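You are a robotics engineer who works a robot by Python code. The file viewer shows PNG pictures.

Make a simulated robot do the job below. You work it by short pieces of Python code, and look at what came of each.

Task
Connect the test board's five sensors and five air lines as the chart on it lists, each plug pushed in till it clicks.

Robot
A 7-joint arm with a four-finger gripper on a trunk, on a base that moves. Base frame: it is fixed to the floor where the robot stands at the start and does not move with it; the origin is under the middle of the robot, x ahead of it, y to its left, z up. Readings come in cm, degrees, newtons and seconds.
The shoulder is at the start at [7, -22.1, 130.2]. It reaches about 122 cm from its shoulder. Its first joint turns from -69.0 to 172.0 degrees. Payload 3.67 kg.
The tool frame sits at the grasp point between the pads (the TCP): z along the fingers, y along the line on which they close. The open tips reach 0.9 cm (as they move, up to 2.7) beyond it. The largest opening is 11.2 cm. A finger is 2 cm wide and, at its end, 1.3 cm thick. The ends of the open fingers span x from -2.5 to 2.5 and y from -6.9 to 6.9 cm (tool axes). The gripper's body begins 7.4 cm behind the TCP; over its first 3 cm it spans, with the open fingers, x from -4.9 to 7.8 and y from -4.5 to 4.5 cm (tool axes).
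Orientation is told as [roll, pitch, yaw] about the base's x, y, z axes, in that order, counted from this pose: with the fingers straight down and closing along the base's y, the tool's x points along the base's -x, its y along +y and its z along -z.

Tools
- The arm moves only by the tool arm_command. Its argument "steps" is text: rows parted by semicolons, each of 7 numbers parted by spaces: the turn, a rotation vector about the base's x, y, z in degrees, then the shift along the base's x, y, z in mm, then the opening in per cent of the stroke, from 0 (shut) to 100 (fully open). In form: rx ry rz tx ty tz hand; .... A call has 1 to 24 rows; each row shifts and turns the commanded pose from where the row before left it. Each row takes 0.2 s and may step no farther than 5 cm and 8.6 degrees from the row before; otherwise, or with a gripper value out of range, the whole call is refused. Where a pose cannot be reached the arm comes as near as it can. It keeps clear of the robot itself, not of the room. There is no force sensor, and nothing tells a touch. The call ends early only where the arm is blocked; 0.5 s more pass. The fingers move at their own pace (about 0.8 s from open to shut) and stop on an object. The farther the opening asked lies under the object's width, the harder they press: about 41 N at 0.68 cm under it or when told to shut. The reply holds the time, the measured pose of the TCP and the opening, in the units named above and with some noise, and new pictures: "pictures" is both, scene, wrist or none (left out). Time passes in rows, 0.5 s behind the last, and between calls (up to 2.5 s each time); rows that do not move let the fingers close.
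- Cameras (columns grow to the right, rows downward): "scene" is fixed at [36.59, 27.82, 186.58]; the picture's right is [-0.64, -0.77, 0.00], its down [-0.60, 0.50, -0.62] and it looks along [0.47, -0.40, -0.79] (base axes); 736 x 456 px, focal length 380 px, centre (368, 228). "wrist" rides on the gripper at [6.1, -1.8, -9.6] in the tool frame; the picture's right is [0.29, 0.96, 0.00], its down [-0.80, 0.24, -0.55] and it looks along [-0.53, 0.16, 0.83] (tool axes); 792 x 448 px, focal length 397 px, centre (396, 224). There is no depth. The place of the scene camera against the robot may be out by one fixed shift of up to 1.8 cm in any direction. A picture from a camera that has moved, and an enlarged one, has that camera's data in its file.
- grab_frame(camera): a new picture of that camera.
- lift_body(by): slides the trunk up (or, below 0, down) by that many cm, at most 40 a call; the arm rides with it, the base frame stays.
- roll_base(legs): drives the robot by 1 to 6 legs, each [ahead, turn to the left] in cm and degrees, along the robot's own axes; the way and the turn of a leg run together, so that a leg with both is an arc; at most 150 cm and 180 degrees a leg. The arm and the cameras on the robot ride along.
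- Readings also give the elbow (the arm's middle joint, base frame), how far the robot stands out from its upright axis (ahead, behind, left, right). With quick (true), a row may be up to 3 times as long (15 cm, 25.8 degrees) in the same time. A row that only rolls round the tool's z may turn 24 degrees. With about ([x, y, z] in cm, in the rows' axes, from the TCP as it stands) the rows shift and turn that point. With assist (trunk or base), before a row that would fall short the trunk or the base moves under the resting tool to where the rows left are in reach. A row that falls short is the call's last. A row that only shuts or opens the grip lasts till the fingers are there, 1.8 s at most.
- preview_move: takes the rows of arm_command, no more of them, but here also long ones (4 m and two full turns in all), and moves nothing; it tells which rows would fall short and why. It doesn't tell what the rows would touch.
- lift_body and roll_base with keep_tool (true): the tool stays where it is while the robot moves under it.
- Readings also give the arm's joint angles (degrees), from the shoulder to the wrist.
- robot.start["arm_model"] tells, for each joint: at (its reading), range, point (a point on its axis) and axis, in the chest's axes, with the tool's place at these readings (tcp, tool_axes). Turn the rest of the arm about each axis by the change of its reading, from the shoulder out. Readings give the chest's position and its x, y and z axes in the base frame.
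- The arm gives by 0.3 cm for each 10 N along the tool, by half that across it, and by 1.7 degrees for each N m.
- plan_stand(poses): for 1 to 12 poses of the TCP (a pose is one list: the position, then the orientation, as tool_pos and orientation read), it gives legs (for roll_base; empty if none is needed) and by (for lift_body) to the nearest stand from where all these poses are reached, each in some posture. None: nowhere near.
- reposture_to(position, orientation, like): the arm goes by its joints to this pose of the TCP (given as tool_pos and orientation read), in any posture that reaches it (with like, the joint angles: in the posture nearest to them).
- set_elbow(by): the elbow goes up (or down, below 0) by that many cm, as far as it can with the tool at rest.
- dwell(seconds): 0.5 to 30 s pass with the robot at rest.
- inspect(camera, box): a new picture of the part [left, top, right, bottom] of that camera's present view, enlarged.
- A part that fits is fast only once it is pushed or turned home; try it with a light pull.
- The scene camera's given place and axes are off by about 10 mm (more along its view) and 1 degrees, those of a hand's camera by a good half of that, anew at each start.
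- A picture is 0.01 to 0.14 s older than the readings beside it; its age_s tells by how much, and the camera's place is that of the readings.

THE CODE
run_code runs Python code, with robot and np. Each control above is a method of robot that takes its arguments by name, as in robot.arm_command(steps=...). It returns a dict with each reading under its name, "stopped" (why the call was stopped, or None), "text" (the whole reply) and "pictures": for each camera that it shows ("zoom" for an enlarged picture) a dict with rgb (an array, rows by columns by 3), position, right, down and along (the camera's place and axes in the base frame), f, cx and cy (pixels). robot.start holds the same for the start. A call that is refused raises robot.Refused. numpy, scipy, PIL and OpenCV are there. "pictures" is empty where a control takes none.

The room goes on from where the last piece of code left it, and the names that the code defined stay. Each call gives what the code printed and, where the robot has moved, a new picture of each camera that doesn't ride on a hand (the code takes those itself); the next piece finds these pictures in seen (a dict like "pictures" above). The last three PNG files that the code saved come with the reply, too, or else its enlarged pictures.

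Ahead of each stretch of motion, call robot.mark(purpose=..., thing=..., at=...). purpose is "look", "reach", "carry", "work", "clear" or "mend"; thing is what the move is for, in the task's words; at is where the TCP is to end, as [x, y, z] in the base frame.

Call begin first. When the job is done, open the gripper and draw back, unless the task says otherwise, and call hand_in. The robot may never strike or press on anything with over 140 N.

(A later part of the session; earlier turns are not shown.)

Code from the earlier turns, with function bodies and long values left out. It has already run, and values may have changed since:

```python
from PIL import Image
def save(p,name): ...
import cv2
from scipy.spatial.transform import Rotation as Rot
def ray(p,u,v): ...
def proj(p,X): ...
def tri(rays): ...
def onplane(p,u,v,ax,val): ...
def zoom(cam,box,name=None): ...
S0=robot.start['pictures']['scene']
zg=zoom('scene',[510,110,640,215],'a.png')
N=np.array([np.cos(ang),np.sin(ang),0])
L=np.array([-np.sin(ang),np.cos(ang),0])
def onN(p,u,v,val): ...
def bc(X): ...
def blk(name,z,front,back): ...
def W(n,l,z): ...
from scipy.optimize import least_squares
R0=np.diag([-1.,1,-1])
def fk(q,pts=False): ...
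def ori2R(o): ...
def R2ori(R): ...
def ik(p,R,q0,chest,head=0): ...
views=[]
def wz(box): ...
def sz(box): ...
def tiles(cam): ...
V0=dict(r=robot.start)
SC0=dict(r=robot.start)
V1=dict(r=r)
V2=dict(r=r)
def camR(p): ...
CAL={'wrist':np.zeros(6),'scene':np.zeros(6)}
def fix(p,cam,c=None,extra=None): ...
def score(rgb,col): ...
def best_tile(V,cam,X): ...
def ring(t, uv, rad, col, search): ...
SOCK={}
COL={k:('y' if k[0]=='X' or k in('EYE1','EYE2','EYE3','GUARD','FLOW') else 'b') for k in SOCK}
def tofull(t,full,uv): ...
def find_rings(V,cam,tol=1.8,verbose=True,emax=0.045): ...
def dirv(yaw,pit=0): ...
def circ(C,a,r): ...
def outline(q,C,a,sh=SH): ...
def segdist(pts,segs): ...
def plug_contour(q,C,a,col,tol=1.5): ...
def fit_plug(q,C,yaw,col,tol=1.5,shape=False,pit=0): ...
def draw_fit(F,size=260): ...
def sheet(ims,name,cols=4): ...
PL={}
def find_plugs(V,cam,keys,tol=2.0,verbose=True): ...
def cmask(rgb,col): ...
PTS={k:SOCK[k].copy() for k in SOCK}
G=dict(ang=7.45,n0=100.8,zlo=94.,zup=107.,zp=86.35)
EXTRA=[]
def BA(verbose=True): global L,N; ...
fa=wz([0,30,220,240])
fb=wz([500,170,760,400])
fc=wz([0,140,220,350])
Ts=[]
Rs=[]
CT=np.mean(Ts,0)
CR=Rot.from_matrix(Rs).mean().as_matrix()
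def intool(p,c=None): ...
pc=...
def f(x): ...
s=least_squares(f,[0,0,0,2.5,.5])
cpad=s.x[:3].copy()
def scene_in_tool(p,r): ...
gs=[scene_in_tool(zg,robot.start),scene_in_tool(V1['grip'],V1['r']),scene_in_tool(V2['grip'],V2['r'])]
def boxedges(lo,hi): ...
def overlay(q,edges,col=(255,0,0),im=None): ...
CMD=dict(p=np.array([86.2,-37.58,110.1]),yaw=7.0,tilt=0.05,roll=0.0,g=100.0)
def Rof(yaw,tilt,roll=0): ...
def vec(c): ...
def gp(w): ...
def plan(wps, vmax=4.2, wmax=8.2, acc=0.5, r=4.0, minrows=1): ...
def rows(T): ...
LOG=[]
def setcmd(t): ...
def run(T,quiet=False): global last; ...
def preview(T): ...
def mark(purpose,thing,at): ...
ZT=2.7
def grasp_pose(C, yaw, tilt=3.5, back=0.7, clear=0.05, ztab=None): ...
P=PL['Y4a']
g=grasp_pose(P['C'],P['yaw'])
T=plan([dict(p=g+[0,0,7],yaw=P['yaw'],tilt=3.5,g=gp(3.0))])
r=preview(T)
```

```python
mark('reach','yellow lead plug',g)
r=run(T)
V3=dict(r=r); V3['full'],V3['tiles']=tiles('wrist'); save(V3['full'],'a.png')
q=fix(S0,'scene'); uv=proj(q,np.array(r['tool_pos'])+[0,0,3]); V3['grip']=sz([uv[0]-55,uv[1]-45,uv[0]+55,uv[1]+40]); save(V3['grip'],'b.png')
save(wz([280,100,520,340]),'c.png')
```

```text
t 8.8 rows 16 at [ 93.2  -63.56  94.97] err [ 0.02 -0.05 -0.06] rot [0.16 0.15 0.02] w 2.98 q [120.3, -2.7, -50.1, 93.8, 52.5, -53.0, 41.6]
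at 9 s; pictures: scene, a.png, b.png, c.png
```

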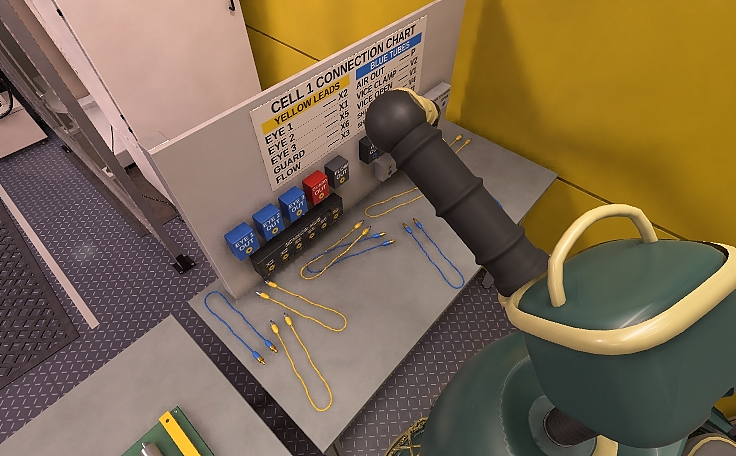

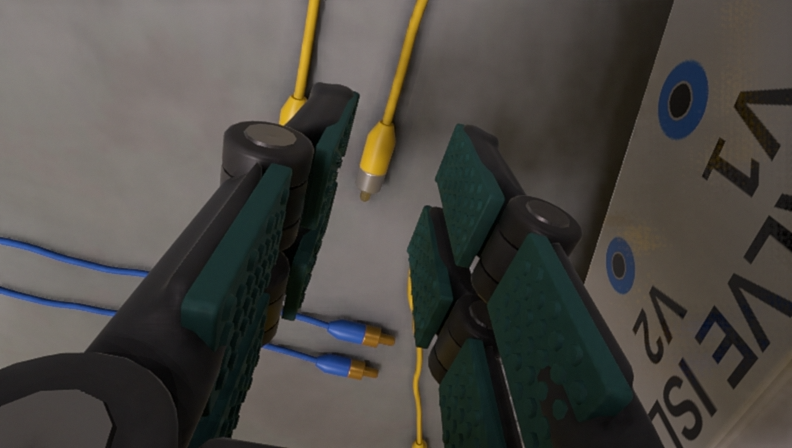

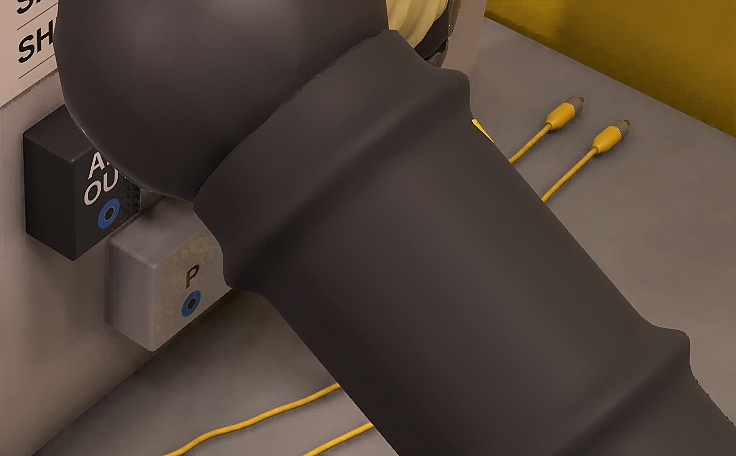

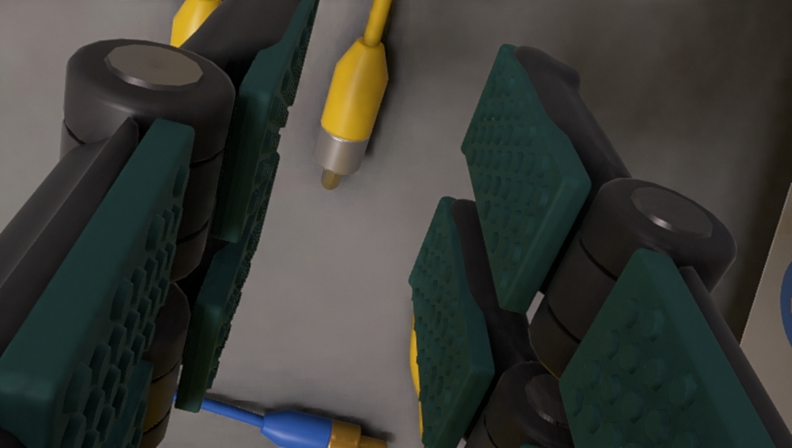

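```python
V3['obs']=find_rings(V3,'wrist',tol=0.8)
o,ims=find_plugs(V3,'wrist',['Y4a','B4a','B4b'],tol=1.0); V3['obs'].update(o); views.append(V3)
BA()
fd=wz([400,110,530,250]); fe=wz([270,70,400,210]); save(fd,'a.png'); save(fe,'b.png'); sheet(ims,'c.png')
```

```text
V1 [683.24 100.06] 0.003 [0.6  1.02]
V2 [620.43 265.83] 0.004 [0.48 0.95]
Y4a [ 100.3   -53.43 -101.45    0.68] 0.005 True
B4a [100.29 -66.56 -13.24   0.66] 0.005 True
B4b [ 99.35 -70.61 -13.35   0.66] 0.005 True
scene -1 rms 0.05 {} 
wrist 0 rms 0.09 {} [-0.01 -0.   -0.01 -0.01  0.04  0.01]
wrist 1 rms 0.09 {} [ 0.05  0.02  0.    0.03 -0.09 -0.01]
wrist 2 rms 0.1 {} [-0.04 -0.01  0.   -0.02  0.04  0.01]
wrist 3 rms 0.07 {} [ 0.   -0.    0.01 -0.    0.   -0.01]
wrist [ 0.4   0.18  0.64  0.87 -0.16 -0.22] [0.06 0.07 0.09 0.08 0.1  0.14]
scene [-0.27  0.08  1.08  0.29 -0.13  0.4 ] [0.36 0.25 0.27 0.11 0.15 0.15]
{'ang': 7.87, 'n0': 100.95, 'zlo': 93.52, 'zup': 106.49, 'zp': 85.77} [0.17 0.19 0.12 0.11 0.12]
at 9 s; pictures: a.png, b.png, c.png
```

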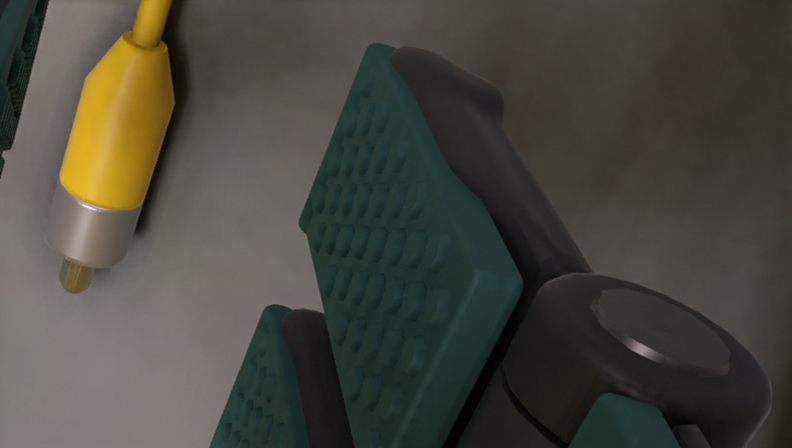

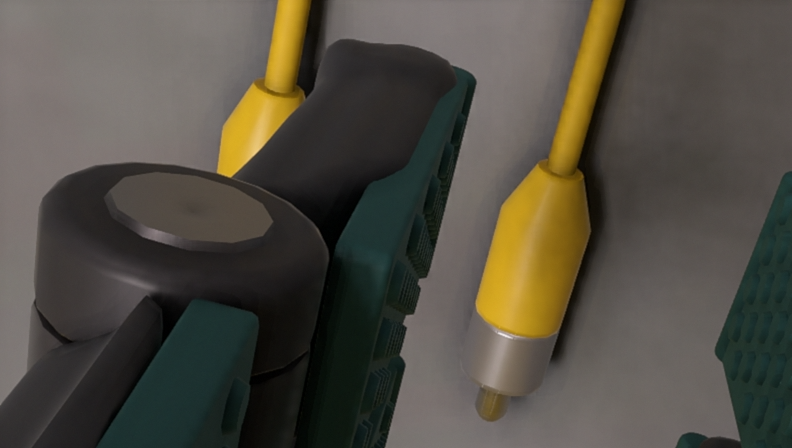

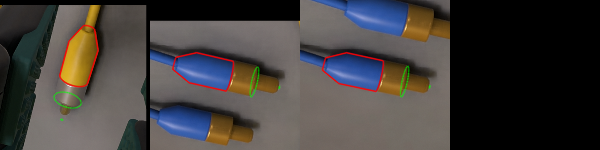

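```python
for p,u,v,x in [(fd,371,41,2.54),(fd,297,228,.47),(fd,268,302,-.47),(fe,479,75,2.54)]: print(onplane(intool(p),u,v,0,x), onplane(intool(p),u,v,1,1.49)if p is fd else '')
print(intool(fd)['position'])
F=V3['fits']['Y4a']; print(F['C'],F['yaw'],PTS['Y4a']+dirv(F['yaw'])*.9)
```

```text
[2.54 1.49 2.52] [2.55 1.49 2.5 ]
[0.47 1.52 2.62] [0.52 1.49 2.51]
[-0.47  1.53  2.67] [-0.38  1.49  2.5 ]
[ 2.54 -1.46  2.52] 
[ 5.74 -1.31 -9.07]
[100.3  -53.43  85.81] -101.45060648841645 [100.31 -53.46  85.77]
at 9 s; pictures: none, as the robot has not moved
```

```python
ZT=2.55
yaw=-101.6; C=PTS['Y4a']+dirv(yaw)*.9
g=grasp_pose(C,yaw)
r=run(plan([dict(p=g,yaw=yaw)],vmax=3))
def wfull(name=None):
    p=robot.grab_frame(camera='wrist')['pictures']['wrist']
    if name: save(p,name)
    return p
def toolpose(r=None):
    r=last if r is None else r
    return np.array(r['tool_pos']),ori2R(r['orientation'])
wfull('a.png'); z=wz([290,170,450,340]); save(z,'b.png')
F=fit_plug(fix(z,'wrist'),C,yaw,'y'); print(F['x'],F['err'],C)
```

```text
t 10.1 rows 5 at [ 93.22 -63.53  87.84] err [0.06 0.02 0.01] rot [ 0.13  0.06 -0.11] w 2.98 q [116.1, -0.7, -46.8, 93.1, 55.4, -48.1, 40.3] 
[ 100.28  -53.46 -100.92    0.68] 0.007538250058482887 [100.31 -53.46  85.77]
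at 10 s; pictures: scene, a.png, b.png
```

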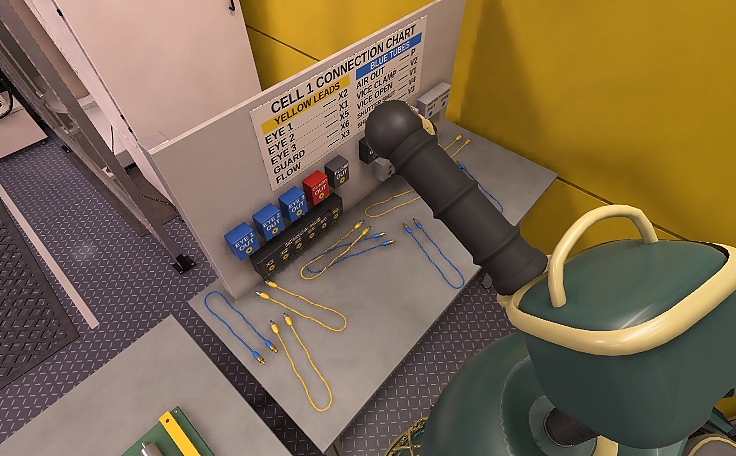

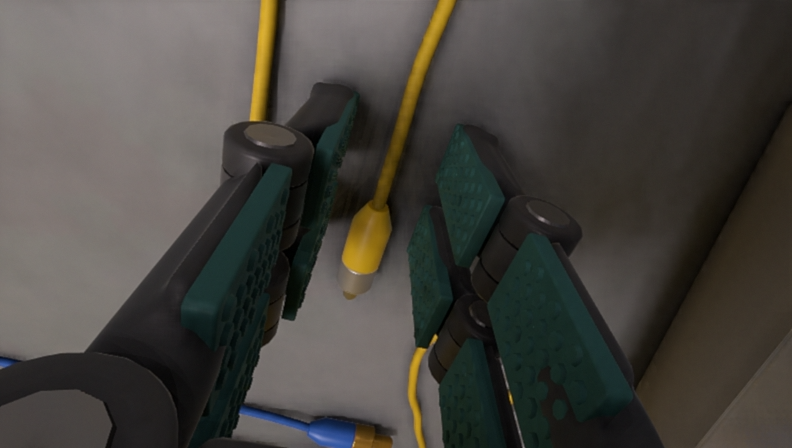

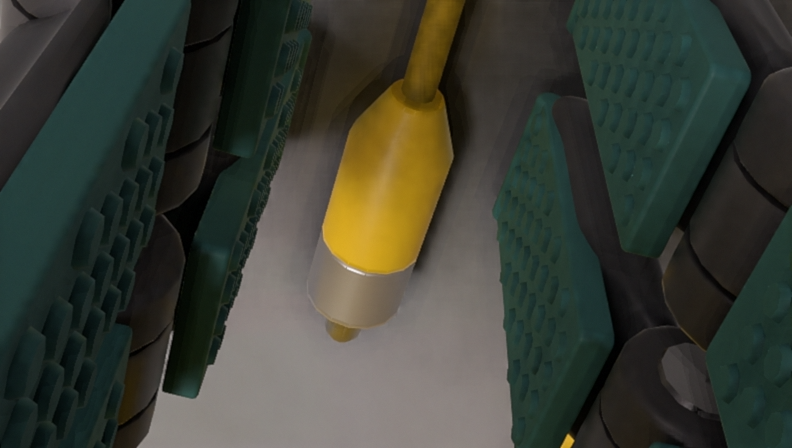

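```python
def grip(w):
    t=vec(CMD); t[6]=gp(w); return run([t])
r=grip(0.6)
wfull('a.png'); z=wz([290,190,420,320]); save(z,'b.png')
F=fit_plug(fix(z,'wrist'),C,yaw,'y'); print(F['x'],F['err'],C); sheet([draw_fit(F,400)],'c.png',1)
```

```text
t 10.9 rows 1 at [ 93.22 -63.55  87.86] err [ 0.06 -0.    0.03] rot [ 0.32 -0.01 -0.21] w 1.38 q [116.2, -0.5, -46.7, 93.1, 55.5, -48.1, 40.2] 
[ 100.35  -53.76 -100.61    0.57] 0.024929375844554645 [100.31 -53.46  85.77]
at 11 s; pictures: scene, a.png, b.png, c.png
```

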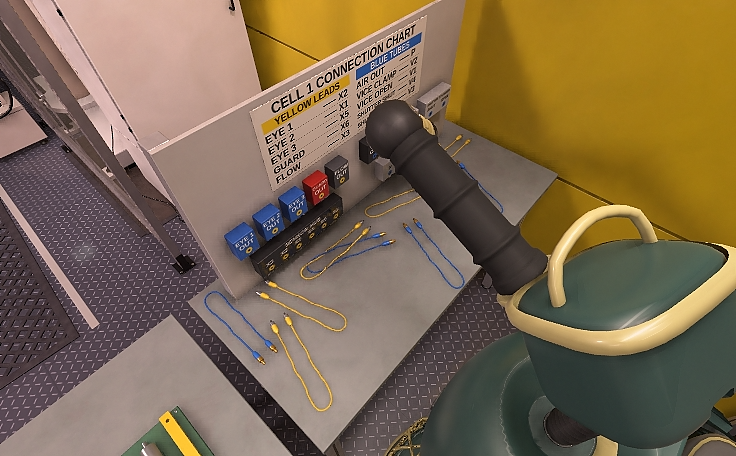

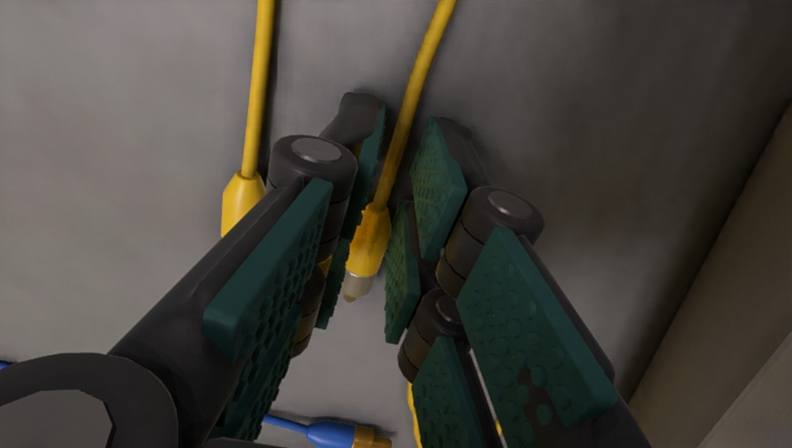

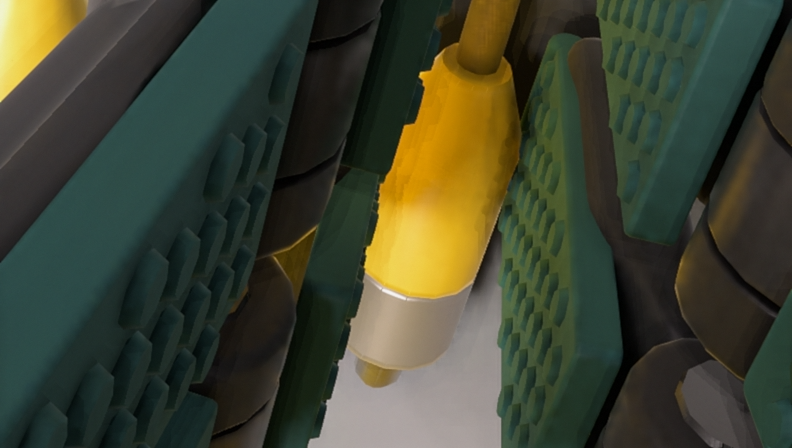

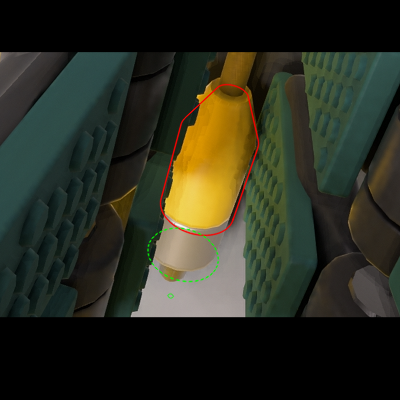

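```python
PIN={'y':dict(col=1.1,tip=2.1,r=0.25),'b':dict(col=1.1,tip=2.3,r=0.3)}
def plug_edges(C,a,col):
    p=PIN[col]; E=[]
    def cc(s,r): 
        c=circ(C+a*s,a,r)[0]; return [(c[i],c[(i+2)%72]) for i in range(0,72,2)]
    return cc(0,.69)+cc(p['col'],.69)+cc(-2.52,.28)
def draw_plug(q,C,a,col,im=None):
    im=overlay(q,plug_edges(C,a,col),(255,0,0),im); p=PIN[col]; S=C+a*(p['tip']-p['r']); uv=proj(q,S)-.5
    cv2.circle(im,tuple(np.round(uv*16).astype(int).tolist()),int(16*p['r']*q['f']/((S-q['position'])@q['along'])),(0,255,0),1,cv2.LINE_AA,4); return im
def crop(im,uv,R,size=380):
    k=size/(2*R); M=np.array([[k,0,size/2-k*(uv[0]-.5)-.5],[0,k,size/2-k*(uv[1]-.5)-.5]]); return cv2.warpAffine(im,M,(size,size),flags=cv2.INTER_CUBIC)
def upscale(q,k):
    q=dict(q); q['rgb']=cv2.resize(q['rgb'],None,fx=k,fy=k,interpolation=cv2.INTER_CUBIC); q['f']*=k; q['cx']*=k; q['cy']*=k; return q
ims=[]
for V,k in ((V3,'Y4a'),(V3,'B4a'),(V2,'Y3a'),(V2,'B2a'),(V1,'Y4a')):
    b=best_tile(V,'wrist',PTS[k]); q=fix(b[1],'wrist',extra=V['d']); Cc=PTS[k]+dirv(PL[k]['yaw'])*.9
    F=fit_plug(q,Cc,PL[k]['yaw'],PL[k]['col']); q=upscale(q,3)
    ims.append(crop(draw_plug(q,F['C'],dirv(F['yaw']),PL[k]['col']),proj(q,F['C']),F['sc']*3*3))
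t,Rt=toolpose(); Ct=Rt.T@(C-t); at=Rt.T@dirv(CMD['yaw']); print(Ct,at); Ct[1]=0; at[1]=0
q=intool(z); ims.append(crop(draw_plug(q,Ct,at,'y'),proj(q,Ct)+[0,-50],220))
sheet(ims,'a.png',3)
```

```text
[-3.23 -0.04  2.27] [-1.    0.    0.06]
at 11 s; pictures: a.png
```

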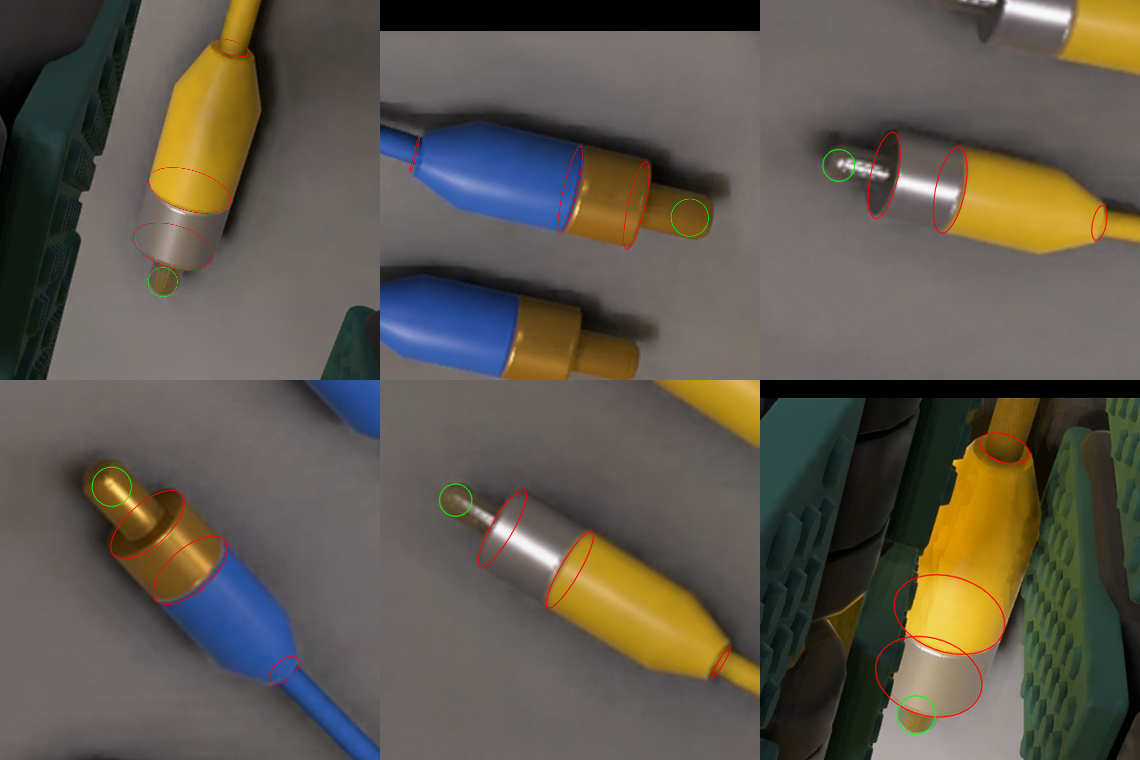

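```python
PIN['b'].update(r=0.35)
HOLD=dict(C=Ct.copy(),a=at/np.linalg.norm(at),col='y'); zhold=z
def ins_pose(S,gap,tilt,yaw=None):
    # TCP place for the pin tip 'gap' before the face (negative: inside)
    R=Rof(G['ang'] if yaw is None else yaw,tilt); tip=HOLD['C']+HOLD['a']*PIN[HOLD['col']]['tip']
    return S-N*gap-R@tip
pre=ins_pose(SOCK['X5'],1.0,6.0); print(bc(pre))
mark('carry','yellow lead plug to X5',pre)
T=plan([dict(p=CMD['p']+[0,0,9]-N*1.5),dict(p=W(88,-32,103),yaw=G['ang']-8,tilt=5.5,r=7),dict(p=pre-N*4,yaw=G['ang'],tilt=6.0,r=3),dict(p=pre)])
preview(T); r=run(T)
def look_socket(k,name='b.png'):
    full=wfull(); q=fix(full,'wrist'); uv=proj(q,SOCK[k]); z=wz([uv[0]-66,uv[1]-55,uv[0]+66,uv[1]+30]); return full,z
full,z=look_socket('X5'); save(full,'a.png'); q=fix(z,'wrist')
im=draw_plug(intool(z),HOLD['C'],HOLD['a'],'y'); c=circ(SOCK['X5'],N,0.95)[0]; im=overlay(q,[(c[i],c[(i+1)%72]) for i in range(0,72,2)],(0,255,255),im); Image.fromarray(im).save('b.png')
z2=wz([290,190,420,320]); Image.fromarray(np.hstack([zhold['rgb'][:,250:600],z2['rgb'][:,250:600]])).save('c.png')
```

```text
[ 94.4  -23.45  95.34]
19 every row is in reach
t 15.3 rows 19 at [ 94.43 -23.4   95.29] err [ 0.02  0.05 -0.05] rot [-0.1   0.2   0.02] w 1.38 q [141.8, -13.1, -7.9, 112.8, 33.5, -27.7, -28.0]
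at 15 s; pictures: scene, a.png, b.png, c.png
```

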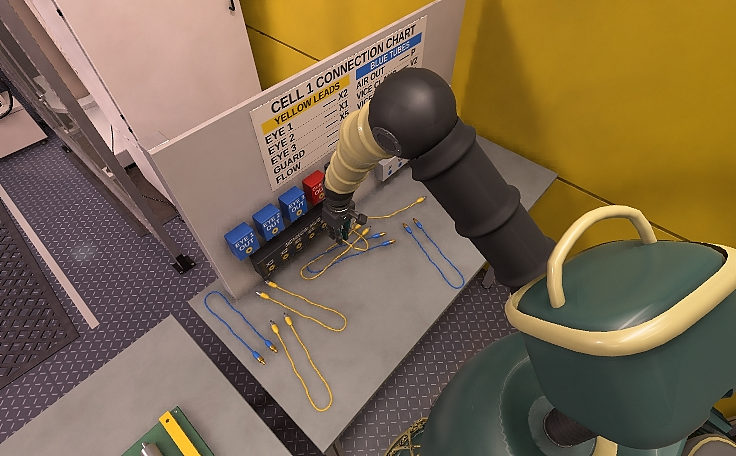

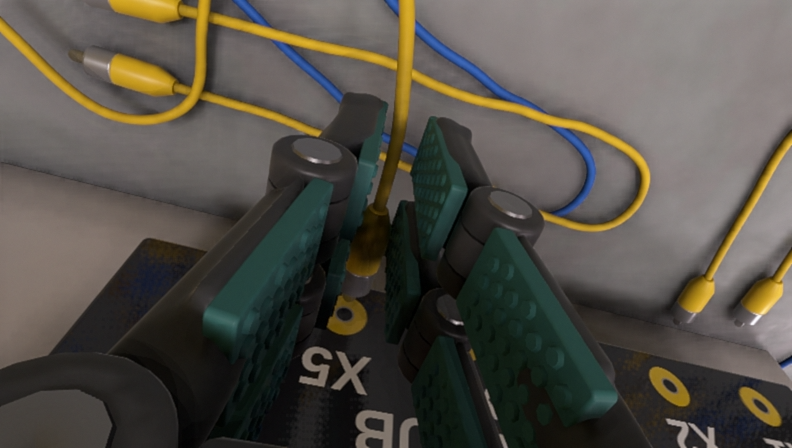

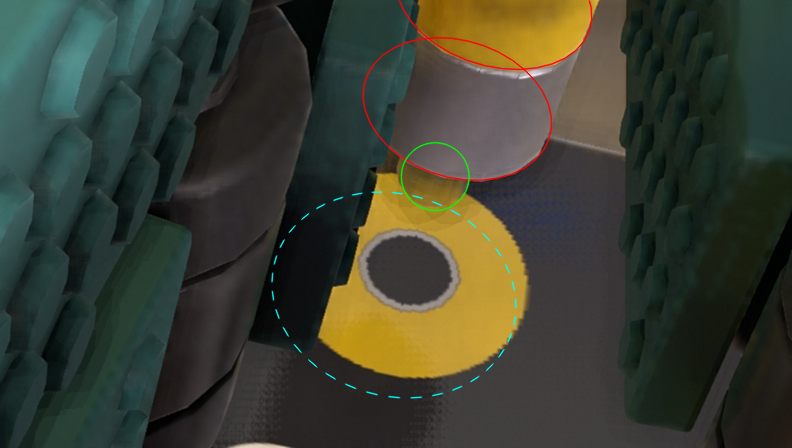

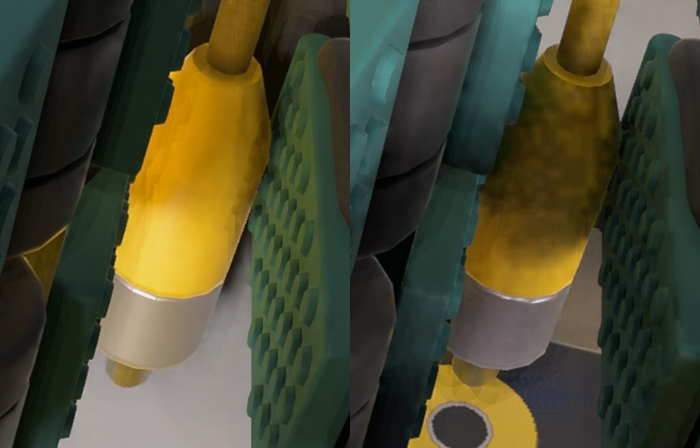

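```python
def ring2(q,X,col,tol=0.5,ro=None):
    # rectify the face round X, then find the outer edge of the ring along rays; robust circle fit
    res=0.01; n=int(2*(1.3+tol)/res); g_=(np.arange(n)-n/2+.5)*res
    Pw=X+g_[None,:,None]*(-L)+g_[:,None,None]*np.array([0,0,-1.]); uv=proj(q,Pw.reshape(-1,3)).reshape(n,n,2).astype(np.float32)-.5
    rect=cv2.remap(q['rgb'],uv[...,0],uv[...,1],cv2.INTER_CUBIC,borderMode=cv2.BORDER_REPLICATE)
    s=score(rect,col); s=cv2.GaussianBlur(s,(0,0),1.5)
    gx,gy=cv2.Sobel(s,cv2.CV_32F,1,0,ksize=5),cv2.Sobel(s,cv2.CV_32F,0,1,ksize=5)
    th=np.linspace(0,2*np.pi,180,endpoint=False); U=np.stack([np.cos(th),np.sin(th)],1)
    def radial(c,rr):
        xs=(c[0]+np.outer(U[:,0],rr)/res).astype(np.float32); ys=(c[1]+np.outer(U[:,1],rr)/res).astype(np.float32)
        return -(cv2.remap(gx,xs,ys,cv2.INTER_LINEAR)*U[:,:1]+cv2.remap(gy,xs,ys,cv2.INTER_LINEAR)*U[:,1:])
    c0=np.array([n/2-.5,n/2-.5]); best=None; R0_=ro or 0.96
    for dx in np.arange(-tol,tol+.01,0.04):
        for dy in np.arange(-tol,tol+.01,0.04):
            c=c0+np.array([dx,dy])/res; v=np.sqrt(np.clip(radial(c,np.array([R0_-.02,R0_+.02])).max(1),0,None)).sum()
            if best is None or v>best[0]: best=(v,c)
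    c=best[1]
    for it,wd in enumerate((0.1,0.06)):
        rr=np.arange(R0_-wd,R0_+wd,0.004); Gd=radial(c,rr); j=Gd.argmax(1); m=Gd.max(1); ok=(m>0.35*np.percentile(m,80))&(j>0)&(j<len(rr)-1)
        pts=c+U[ok]*rr[j[ok]][:,None]/res
        sol=least_squares(lambda x:np.r_[(np.linalg.norm(pts-x[:2],axis=1)*res-x[2]),(x[2]-R0_)*(10 if ro else 0.1)],[*c,R0_],loss='cauchy',f_scale=0.008,x_scale=[100,100,1]); c=sol.x[:2]; R0_=ro or sol.x[2]
    inl=np.abs(sol.fun[:-1])<0.015; d=(c-c0)*res
    vis=rect.copy()
    for p_ in pts[inl]: cv2.circle(vis,(int(p_[0]),int(p_[1])),1,(255,0,0),-1)
    cv2.circle(vis,(int(c[0]),int(c[1])),3,(0,255,0),-1)
    return dict(X=X-L*d[0]+np.array([0,0,-d[1]]),r=sol.x[2],frac=inl.sum()/180,vis=cv2.resize(vis,(300,300)))
def zoom_at(X,full=None,cam='wrist',half=66):
    full=full or robot.grab_frame(camera=cam)['pictures'][cam]; H,Wd=full['rgb'].shape[:2]; uv=proj(fix(full,cam),X); hv=half*H/Wd
    x0=np.clip(uv[0]-half,0,Wd-2*half); y0=np.clip(uv[1]-hv,0,H-2*hv)
    return robot.inspect(camera=cam,box=[int(x0),int(y0),int(x0+2*half),int(y0+2*hv)])['pictures']['zoom']
V4=dict(r=last,full=full,obs={}); ims=[]
for k in ('X5','X2','X1'):
    zz=zoom_at(SOCK[k],full); q=fix(zz,'wrist'); R_=ring2(q,SOCK[k],'y'); print(k,bc(R_['X']-SOCK[k]),round(R_['r'],3),R_['frac']); ims.append(R_['vis']); V4['obs'][k]=tofull(zz,full,proj(q,R_['X']))
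for V,k in ((V3,'V1'),(V1,'FLOW'),(V1,'X6'),(V2,'P'),(V0,'X5')):
    b=best_tile(V,'wrist',SOCK[k]); R_=ring2(fix(b[1],'wrist',extra=V['d']),SOCK[k],COL[k],0.2); print(k,bc(R_['X']-SOCK[k]),round(R_['r'],3),R_['frac']); ims.append(R_['vis'])
sheet(ims,'a.png')
for k in ('Y3a','Y1a','Y1b'):
    zz=zoom_at(PTS[k],full); q=fix(zz,'wrist'); Cc=PL[k]['C'].copy(); Cc[2]=G['zp']; F=fit_plug(q,Cc,PL[k]['yaw'],'y',2); print(k,PL[k]['C'],PL[k]['yaw'],F['x'],F['err'])
    if k!='Y3a': V4['obs'][k]=tofull(zz,full,proj(q,F['C']-dirv(F['yaw'])*.9)); PL[k]['yaw']=F['yaw']
views.append(V4); BA()
```

```text
X5 [-0.    0.06 -0.2 ] 0.961 0.5722222222222222
X2 [-0.    0.1  -0.19] 0.96 1.0
X1 [-0.    0.16 -0.18] 0.961 1.0
V1 [-0.   -0.05 -0.07] 0.956 1.0
FLOW [ 0.    0.   -0.02] 0.959 1.0
X6 [-0.    0.01 -0.02] 0.96 0.8555555555555555
P [-0.    0.01 -0.02] 0.951 0.9944444444444445
X5 [ 0.   -0.   -0.01] 0.964 0.8555555555555555
Y3a [101.54 -22.23  85.81] -81.58493188695718 [100.97 -22.13 -84.04   0.68] 0.0032890438642596506
Y1a [101.17  13.13  85.81] 24.598466715496546 [101.03  13.09  24.73   0.67] 0.010959094972510817
Y1b [97.95 17.11 86.35] 28.267836945380566 [99.31 16.83 23.89  0.68] 0.007043155916275462
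scene -1 rms 0.05 {} 
wrist 0 rms 0.09 {} [-0.02 -0.02 -0.01 -0.02  0.04 -0.02]
wrist 1 rms 0.09 {} [ 0.05  0.03 -0.01  0.04 -0.08 -0.01]
wrist 2 rms 0.09 {} [-0.05 -0.01 -0.01 -0.02  0.07  0.02]
wrist 3 rms 0.06 {} [ 0.    0.   -0.01 -0.    0.01 -0.  ]
wrist 4 rms 0.03 {} [ 0.01 -0.    0.05  0.01 -0.03  0.01]
wrist [ 0.37  0.18  0.65  0.93 -0.1  -0.3 ] [0.06 0.07 0.08 0.07 0.07 0.09]
scene [-0.21  0.06  1.04  0.24 -0.15  0.29] [0.28 0.24 0.22 0.11 0.12 0.11]
{'ang': 7.96, 'n0': 100.86, 'zlo': 93.42, 'zup': 106.41, 'zp': 85.69} [0.12 0.11 0.11 0.11 0.12]
at 15 s; pictures: a.png
```

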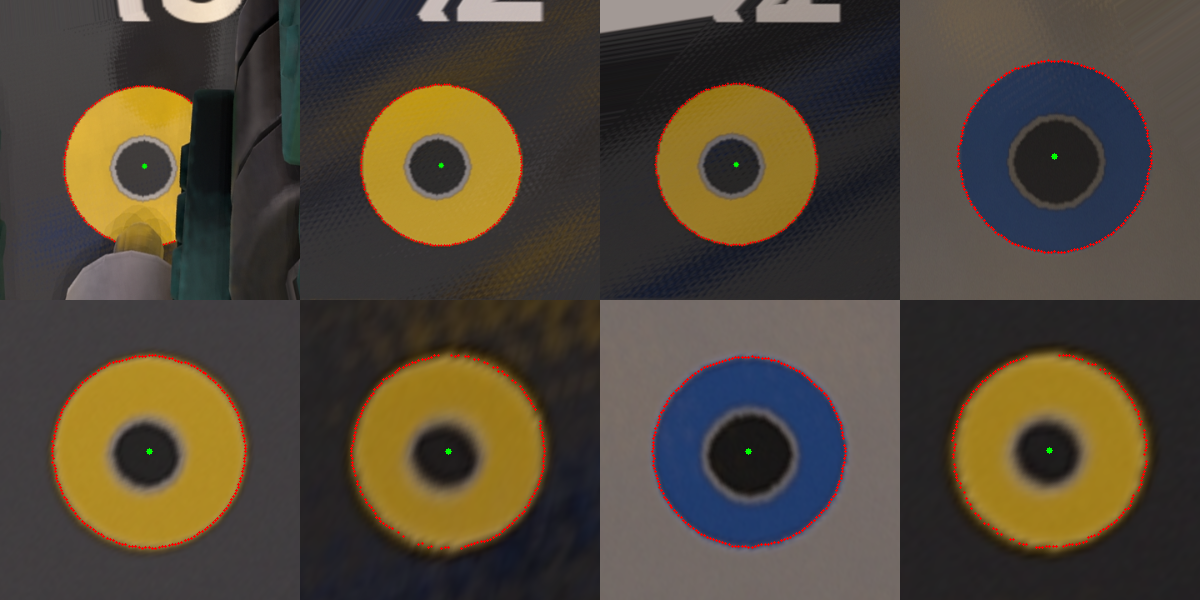

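```python
def inhand(z):
    # shift of the plug along its axis, from the colour/collar line on its upper ridge
    q=intool(z); a=HOLD['a']; up=np.cross([0,1,0],a); up=up*np.sign(-up[2]); ss=np.arange(-0.7,0.7,0.005); out=[]
    s_=score(z['rgb'],HOLD['col']) if HOLD['col']=='b' else cv2.GaussianBlur(cv2.cvtColor(z['rgb'],cv2.COLOR_RGB2HSV)[...,1].astype(np.float32),(0,0),1)
    for ph in np.radians([-5,5,15,25,35]):
        P=HOLD['C']+ss[:,None]*a+0.69*(np.cos(ph)*up+np.sin(ph)*np.array([0,1,0])); uv=(proj(q,P)-.5).astype(np.float32)
        v=cv2.remap(s_,uv[None,:,0],uv[None,:,1],cv2.INTER_LINEAR)[0]; d=np.convolve(v,np.r_[-np.ones(8),np.ones(8)],'same'); d[:10]=0; d[-10:]=0; out.append(ss[d.argmax()])
    return float(np.median(out))
def see(k,tol=0.5,name='a.png'):
    full=wfull(); t,Rt=toolpose(); uv=proj(intool(full),HOLD['C']+HOLD['a']*1.2)
    z=wz([uv[0]-90,uv[1]-62,uv[0]+90,uv[1]+48]); q=fix(z,'wrist')
    R_=ring2(q,SOCK[k],COL[k],tol); uvr=proj(q,R_['X']); qi=intool(z)
    depth=(R_['X']-q['position'])@q['along']; o,d=ray(qi,*uvr); St=o+d*depth/(d@qi['along'])
    sh=inhand(z); Cn=HOLD['C']+HOLD['a']*sh
    # where the ray to the ring centre meets the plug axis (valid once the pin is in)
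    A=np.stack([HOLD['a'][[0,2]],-d[[0,2]]],1); s_,lam=np.linalg.solve(A,(o-Cn)[[0,2]])
    tip=Cn+HOLD['a']*PIN[HOLD['col']]['tip']; Rc=Rof(CMD['yaw'],CMD['tilt'],CMD['roll']); v=Rc@(St-tip)
    im=draw_plug(qi,Cn,HOLD['a'],HOLD['col']); c=circ(R_['X'],N,0.96)[0]; im=overlay(q,[(c[i],c[(i+1)%72]) for i in range(0,72,3)],(0,255,255),im)
    if name: Image.fromarray(np.hstack([z['rgb'][:,200:600],im[:,200:600]])).save(name)
    print(k,'tip->hole (n,l,z)',bc(v).round(3).tolist(),'ring r',round(R_['r'],3),'frac',round(R_['frac'],2),'slip',round(sh,3),'collar gap if in',round(s_-1.1,3),'side',round((o+d*lam)[1],3))
    return dict(v=v,sh=sh,gap=s_-1.1,z=z,full=full,ring=R_,uv=tofull(z,full,uvr))
m=see('X5')
HOLD['C']=HOLD['C']+HOLD['a']*m['sh']
face=CMD['p']+m['v']-np.array([0,0,V4['d'][2]*0])   # commanded place with the tip at the face
mark('work','push yellow plug into X5',face+N*1.0)
T=plan([dict(p=face-N*0.45,yaw=G['ang'],r=0.15),dict(p=face+N*0.5)],vmax=0.5,acc=1)
r=run(T); m=see('X5',name='b.png')
```

```text
X5 tip->hole (n,l,z) [0.979, 0.024, -0.097] ring r 0.958 frac 0.49 slip -0.01 collar gap if in 1.807 side 0.007
t 16.4 rows 4 at [ 95.64 -23.56  95.14] err [-0.21  0.02 -0.1 ] rot [-0.2   0.3   0.22] w 1.38 q [140.8, -13.2, -8.4, 110.8, 33.0, -29.0, -27.5] 
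X5 tip->hole (n,l,z) [-0.311, -0.004, 0.007] ring r 0.96 frac 0.43 slip 0.025 collar gap if in 0.714 side -0.001
at 16 s; pictures: scene, a.png, b.png
```

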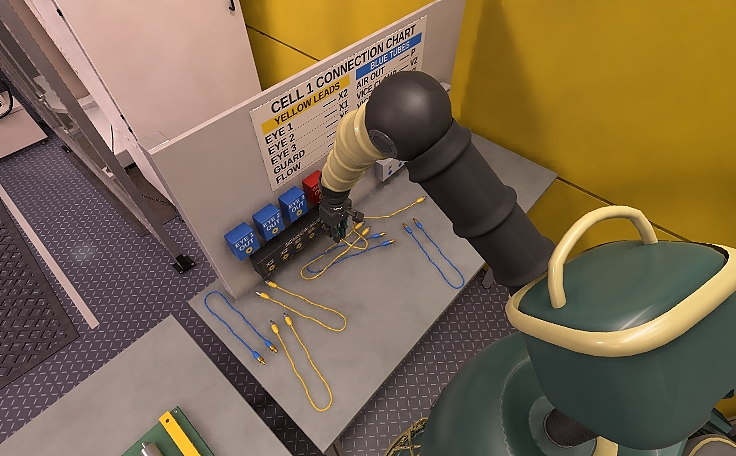

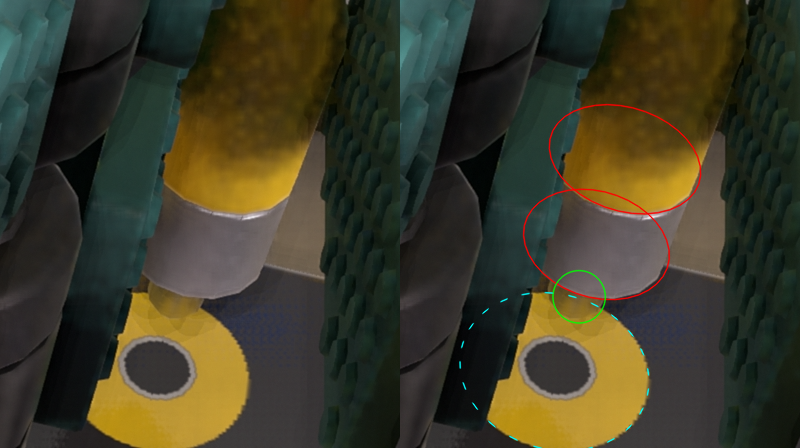

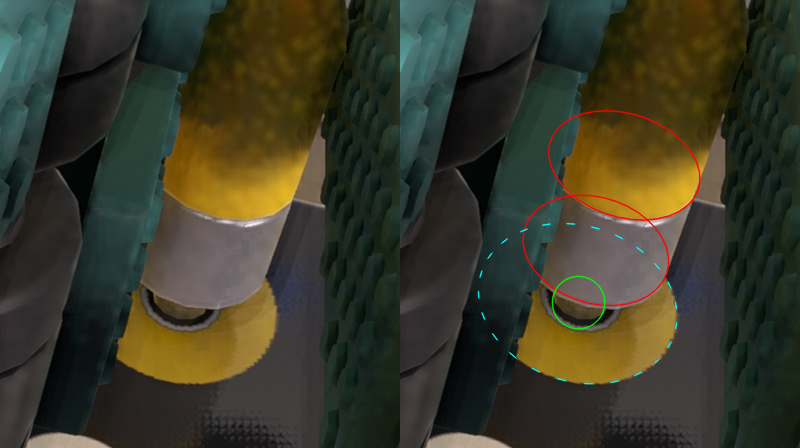

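```python
r=run(plan([dict(p=face+N*1.2)],vmax=0.35,acc=1)); m=see('X5',name='b.png')
```

```text
t 17.3 rows 3 at [ 96.15 -23.51  95.34] err [-0.39  0.07  0.1 ] rot [-0.2   0.7   0.12] w 1.38 q [140.3, -13.4, -8.7, 109.7, 32.7, -30.0, -26.9] 
X5 tip->hole (n,l,z) [-0.913, -0.01, 0.016] ring r 0.955 frac 0.43 slip 0.025 collar gap if in 0.15 side -0.003
at 17 s; pictures: scene, b.png
```

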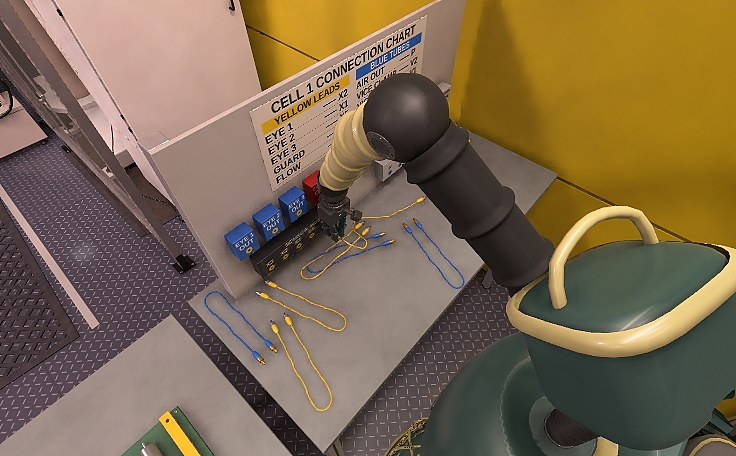

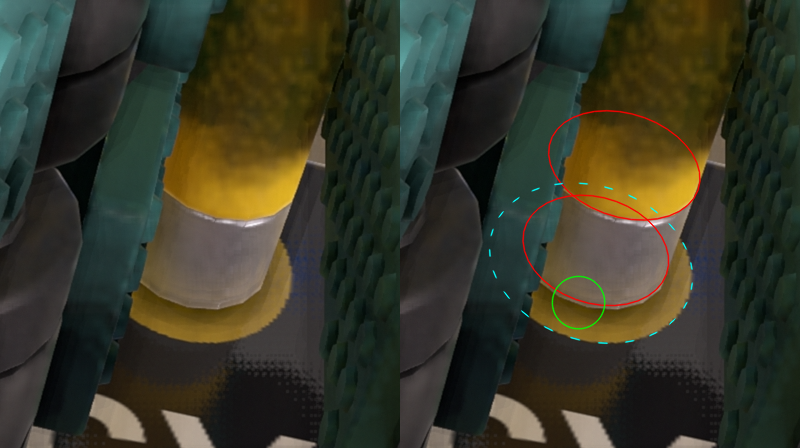

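```python
r=run(plan([dict(p=face+N*1.55)],vmax=0.2,acc=1)); m=see('X5',name='b.png')
```

```text
t 18.0 rows 3 at [ 96.2  -23.5   95.32] err [-0.69  0.07  0.08] rot [-0.    0.9   0.04] w 1.38 q [140.1, -13.5, -8.9, 109.3, 32.5, -30.6, -26.7] 
X5 tip->hole (n,l,z) [-0.743, 0.016, -0.117] ring r 0.969 frac 0.43 slip 0.005 collar gap if in 0.172 side 0.006
at 18 s; pictures: scene, b.png
```

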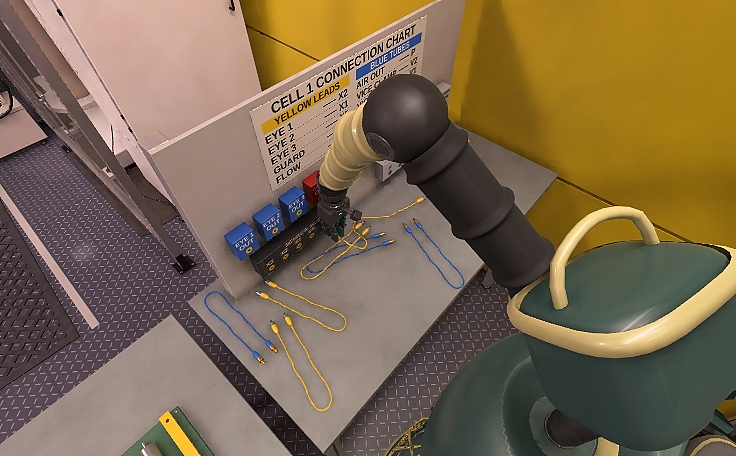

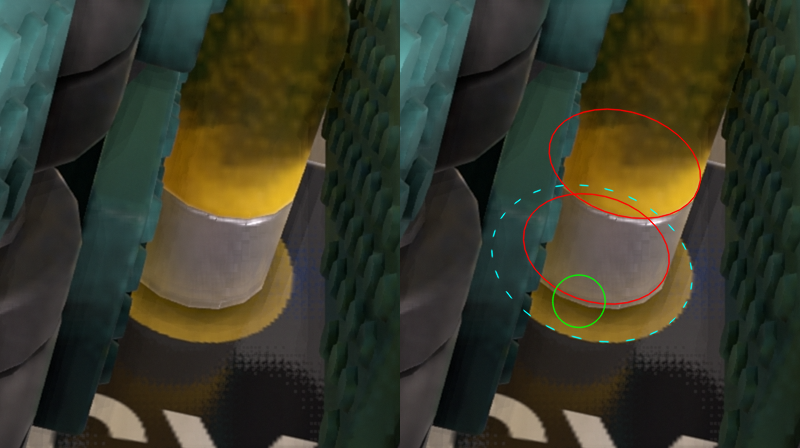

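```python
zz=zoom_at(SOCK['X5']-N*2+[0,0,0],cam='scene',half=30); save(zz,'a.png')
zz2=zoom_at(SOCK['X5']-N*3+[0,0,8],cam='scene',half=62); 
gq=scene_in_tool(zz2,last); Image.fromarray(overlay(gq,boxedges((-4.9,-1.5,-11.9),(-3,1.5,-8.2)))).save('b.png')
t,Rt=toolpose(); print(bc(t+Rt@[-4.9,0,-8.2]),bc(t+Rt@[-4.9,0,-11.9]),G)
uv=m['uv']; save(wz([uv[0]-35,uv[1]-25,uv[0]+35,uv[1]+25]),'c.png')
```

```text
[100.35 -23.5  103.92] [100.02 -23.5  107.61] {'ang': np.float64(7.962565403630543), 'n0': np.float64(100.8641135333386), 'zlo': np.float64(93.41588782350348), 'zup': np.float64(106.41292001435038), 'zp': np.float64(85.6906107883117)}
at 18 s; pictures: a.png, b.png, c.png
```

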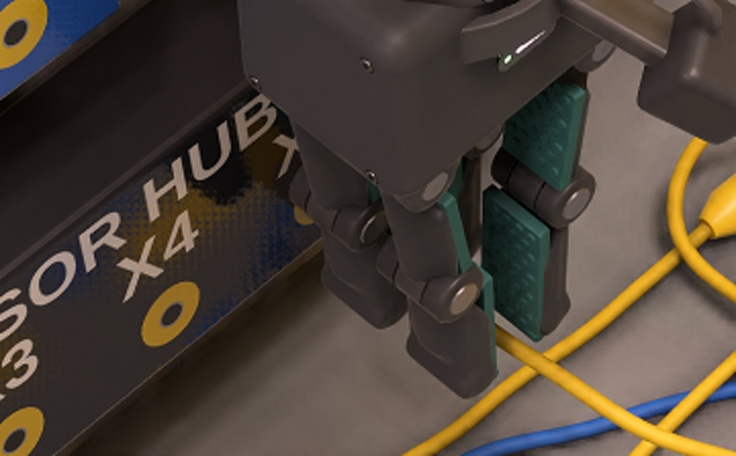

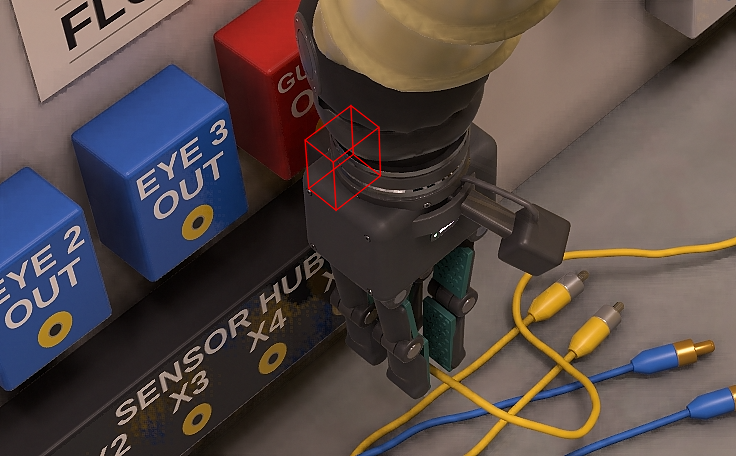

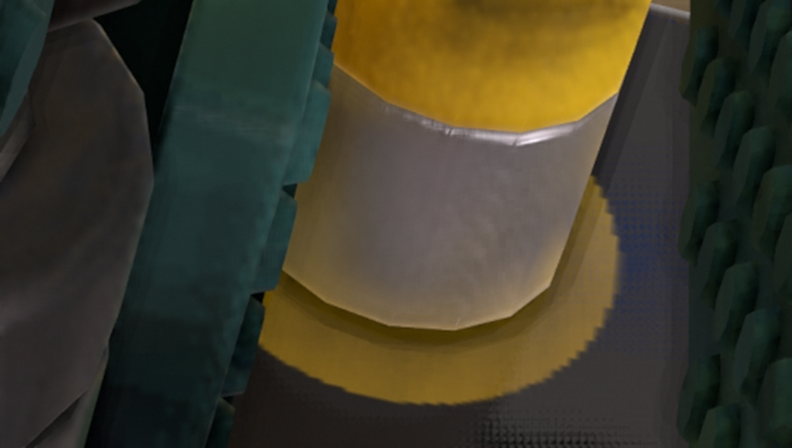

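```python
m_in=m
r=run(plan([dict(p=face+N*0.62)],vmax=0.4,acc=1)); m=see('X5',name='b.png'); print(m['uv']-m_in['uv'])
```

```text
t 19.0 rows 4 at [ 96.15 -23.49  95.15] err [ 0.19  0.09 -0.09] rot [-0.2  -0.1   0.02] w 1.38 q [140.6, -13.2, -8.4, 110.3, 32.9, -28.7, -27.1] 
X5 tip->hole (n,l,z) [-1.011, -0.023, 0.109] ring r 0.948 frac 0.43 slip 0.005 collar gap if in 0.155 side -0.004
[-0.14 -0.36]
at 19 s; pictures: scene, b.png
```

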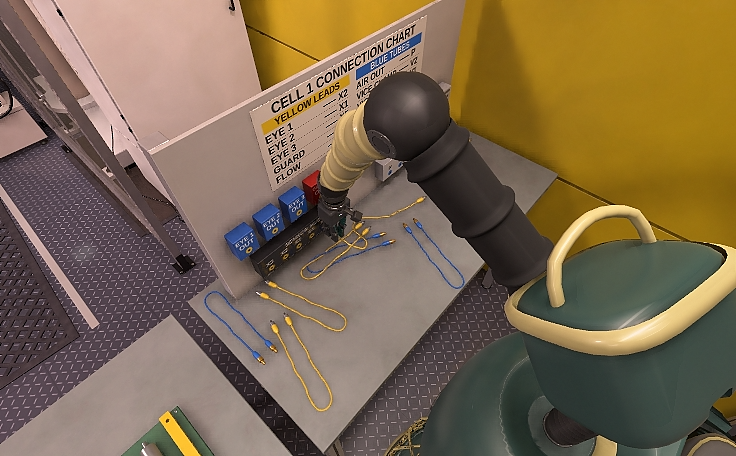

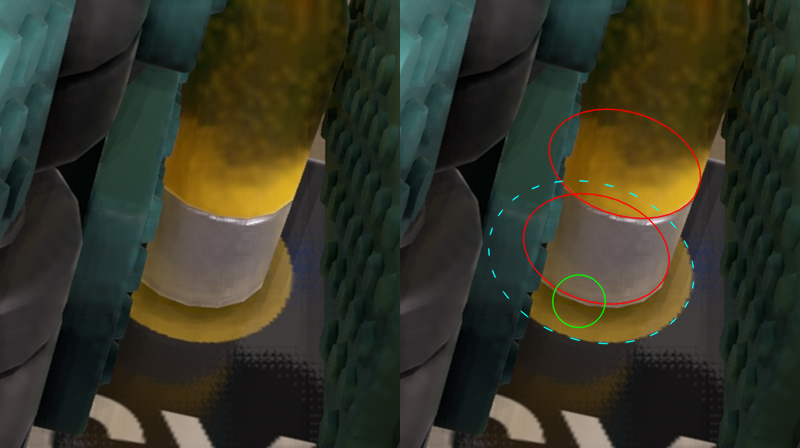

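```python
r=run(plan([dict(p=face+N*0.42)],vmax=0.2,acc=1)); m=see('X5',name='b.png'); print(m['uv']-m_in['uv'])
```

```text
t 19.6 rows 2 at [ 96.13 -23.49  95.14] err [ 0.37  0.08 -0.1 ] rot [ 0.   -0.2   0.14] w 1.38 q [140.7, -13.0, -8.2, 110.5, 32.9, -28.4, -27.3] 
X5 tip->hole (n,l,z) [-0.78, 0.006, -0.087] ring r 0.966 frac 0.43 slip 0.005 collar gap if in 0.167 side -0.0
[-0.13 -0.11]
at 20 s; pictures: scene, b.png
```

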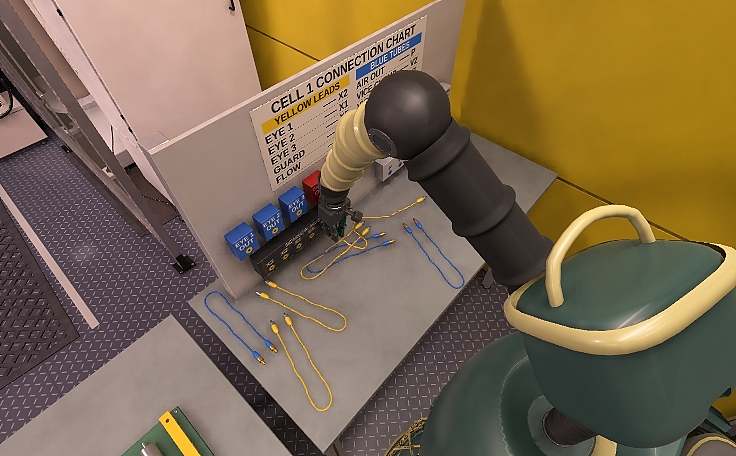

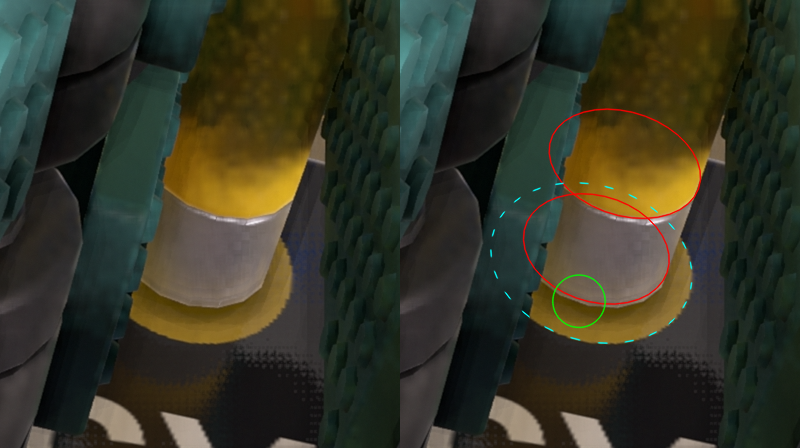

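```python
def topview(q,n0,n1,l0,l1,z,res=0.06,grid=5):
    # picture laid onto a level plane: board at the top, +l to the left
    ns=np.arange(n1,n0,-res); ls=np.arange(l1,l0,-res)
    Pw=ns[:,None,None]*N+ls[None,:,None]*L+np.array([0,0,z]); uv=proj(q,Pw.reshape(-1,3)).reshape(len(ns),len(ls),2).astype(np.float32)-.5
    uv[((Pw-q['position'])@q['along'])<1]=-100
    im=cv2.remap(q['rgb'],uv[...,0],uv[...,1],cv2.INTER_CUBIC)
    if grid:
        for n in np.arange(np.ceil(n0/grid)*grid,n1,grid):
            y=int((n1-n)/res); im[y,::6]=(255,255,255); cv2.putText(im,'%d'%n,(0,y-2),0,0.4,(255,255,255),1)
        for l in np.arange(np.ceil(l0/grid)*grid,l1,grid):
            x=min(im.shape[1]-1,int((l1-l)/res)); im[::6,x]=(255,255,255); cv2.putText(im,'%d'%l,(x+2,im.shape[0]-3),0,0.4,(255,255,255),1)
    return im
def scene_top(n0,n1,l0,l1,name,res=0.06,z=None):
    z=G['zp']-0.25 if z is None else z
    uv=proj(fix(S0,'scene'),np.array([W(n,l,z) for n in(n0,n1) for l in(l0,l1)])); lo=np.clip(uv.min(0),0,[735,455]); hi=np.clip(uv.max(0),1,[736,456])
    q=fix(sz([lo[0],lo[1],hi[0],hi[1]]),'scene'); im=topview(q,n0,n1,l0,l1,z,res); Image.fromarray(im).save(name); return q
scene_top(58,106,-22,22,'a.png'); scene_top(58,106,-72,-22,'b.png')
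```

```text
at 20 s; pictures: a.png, b.png
```

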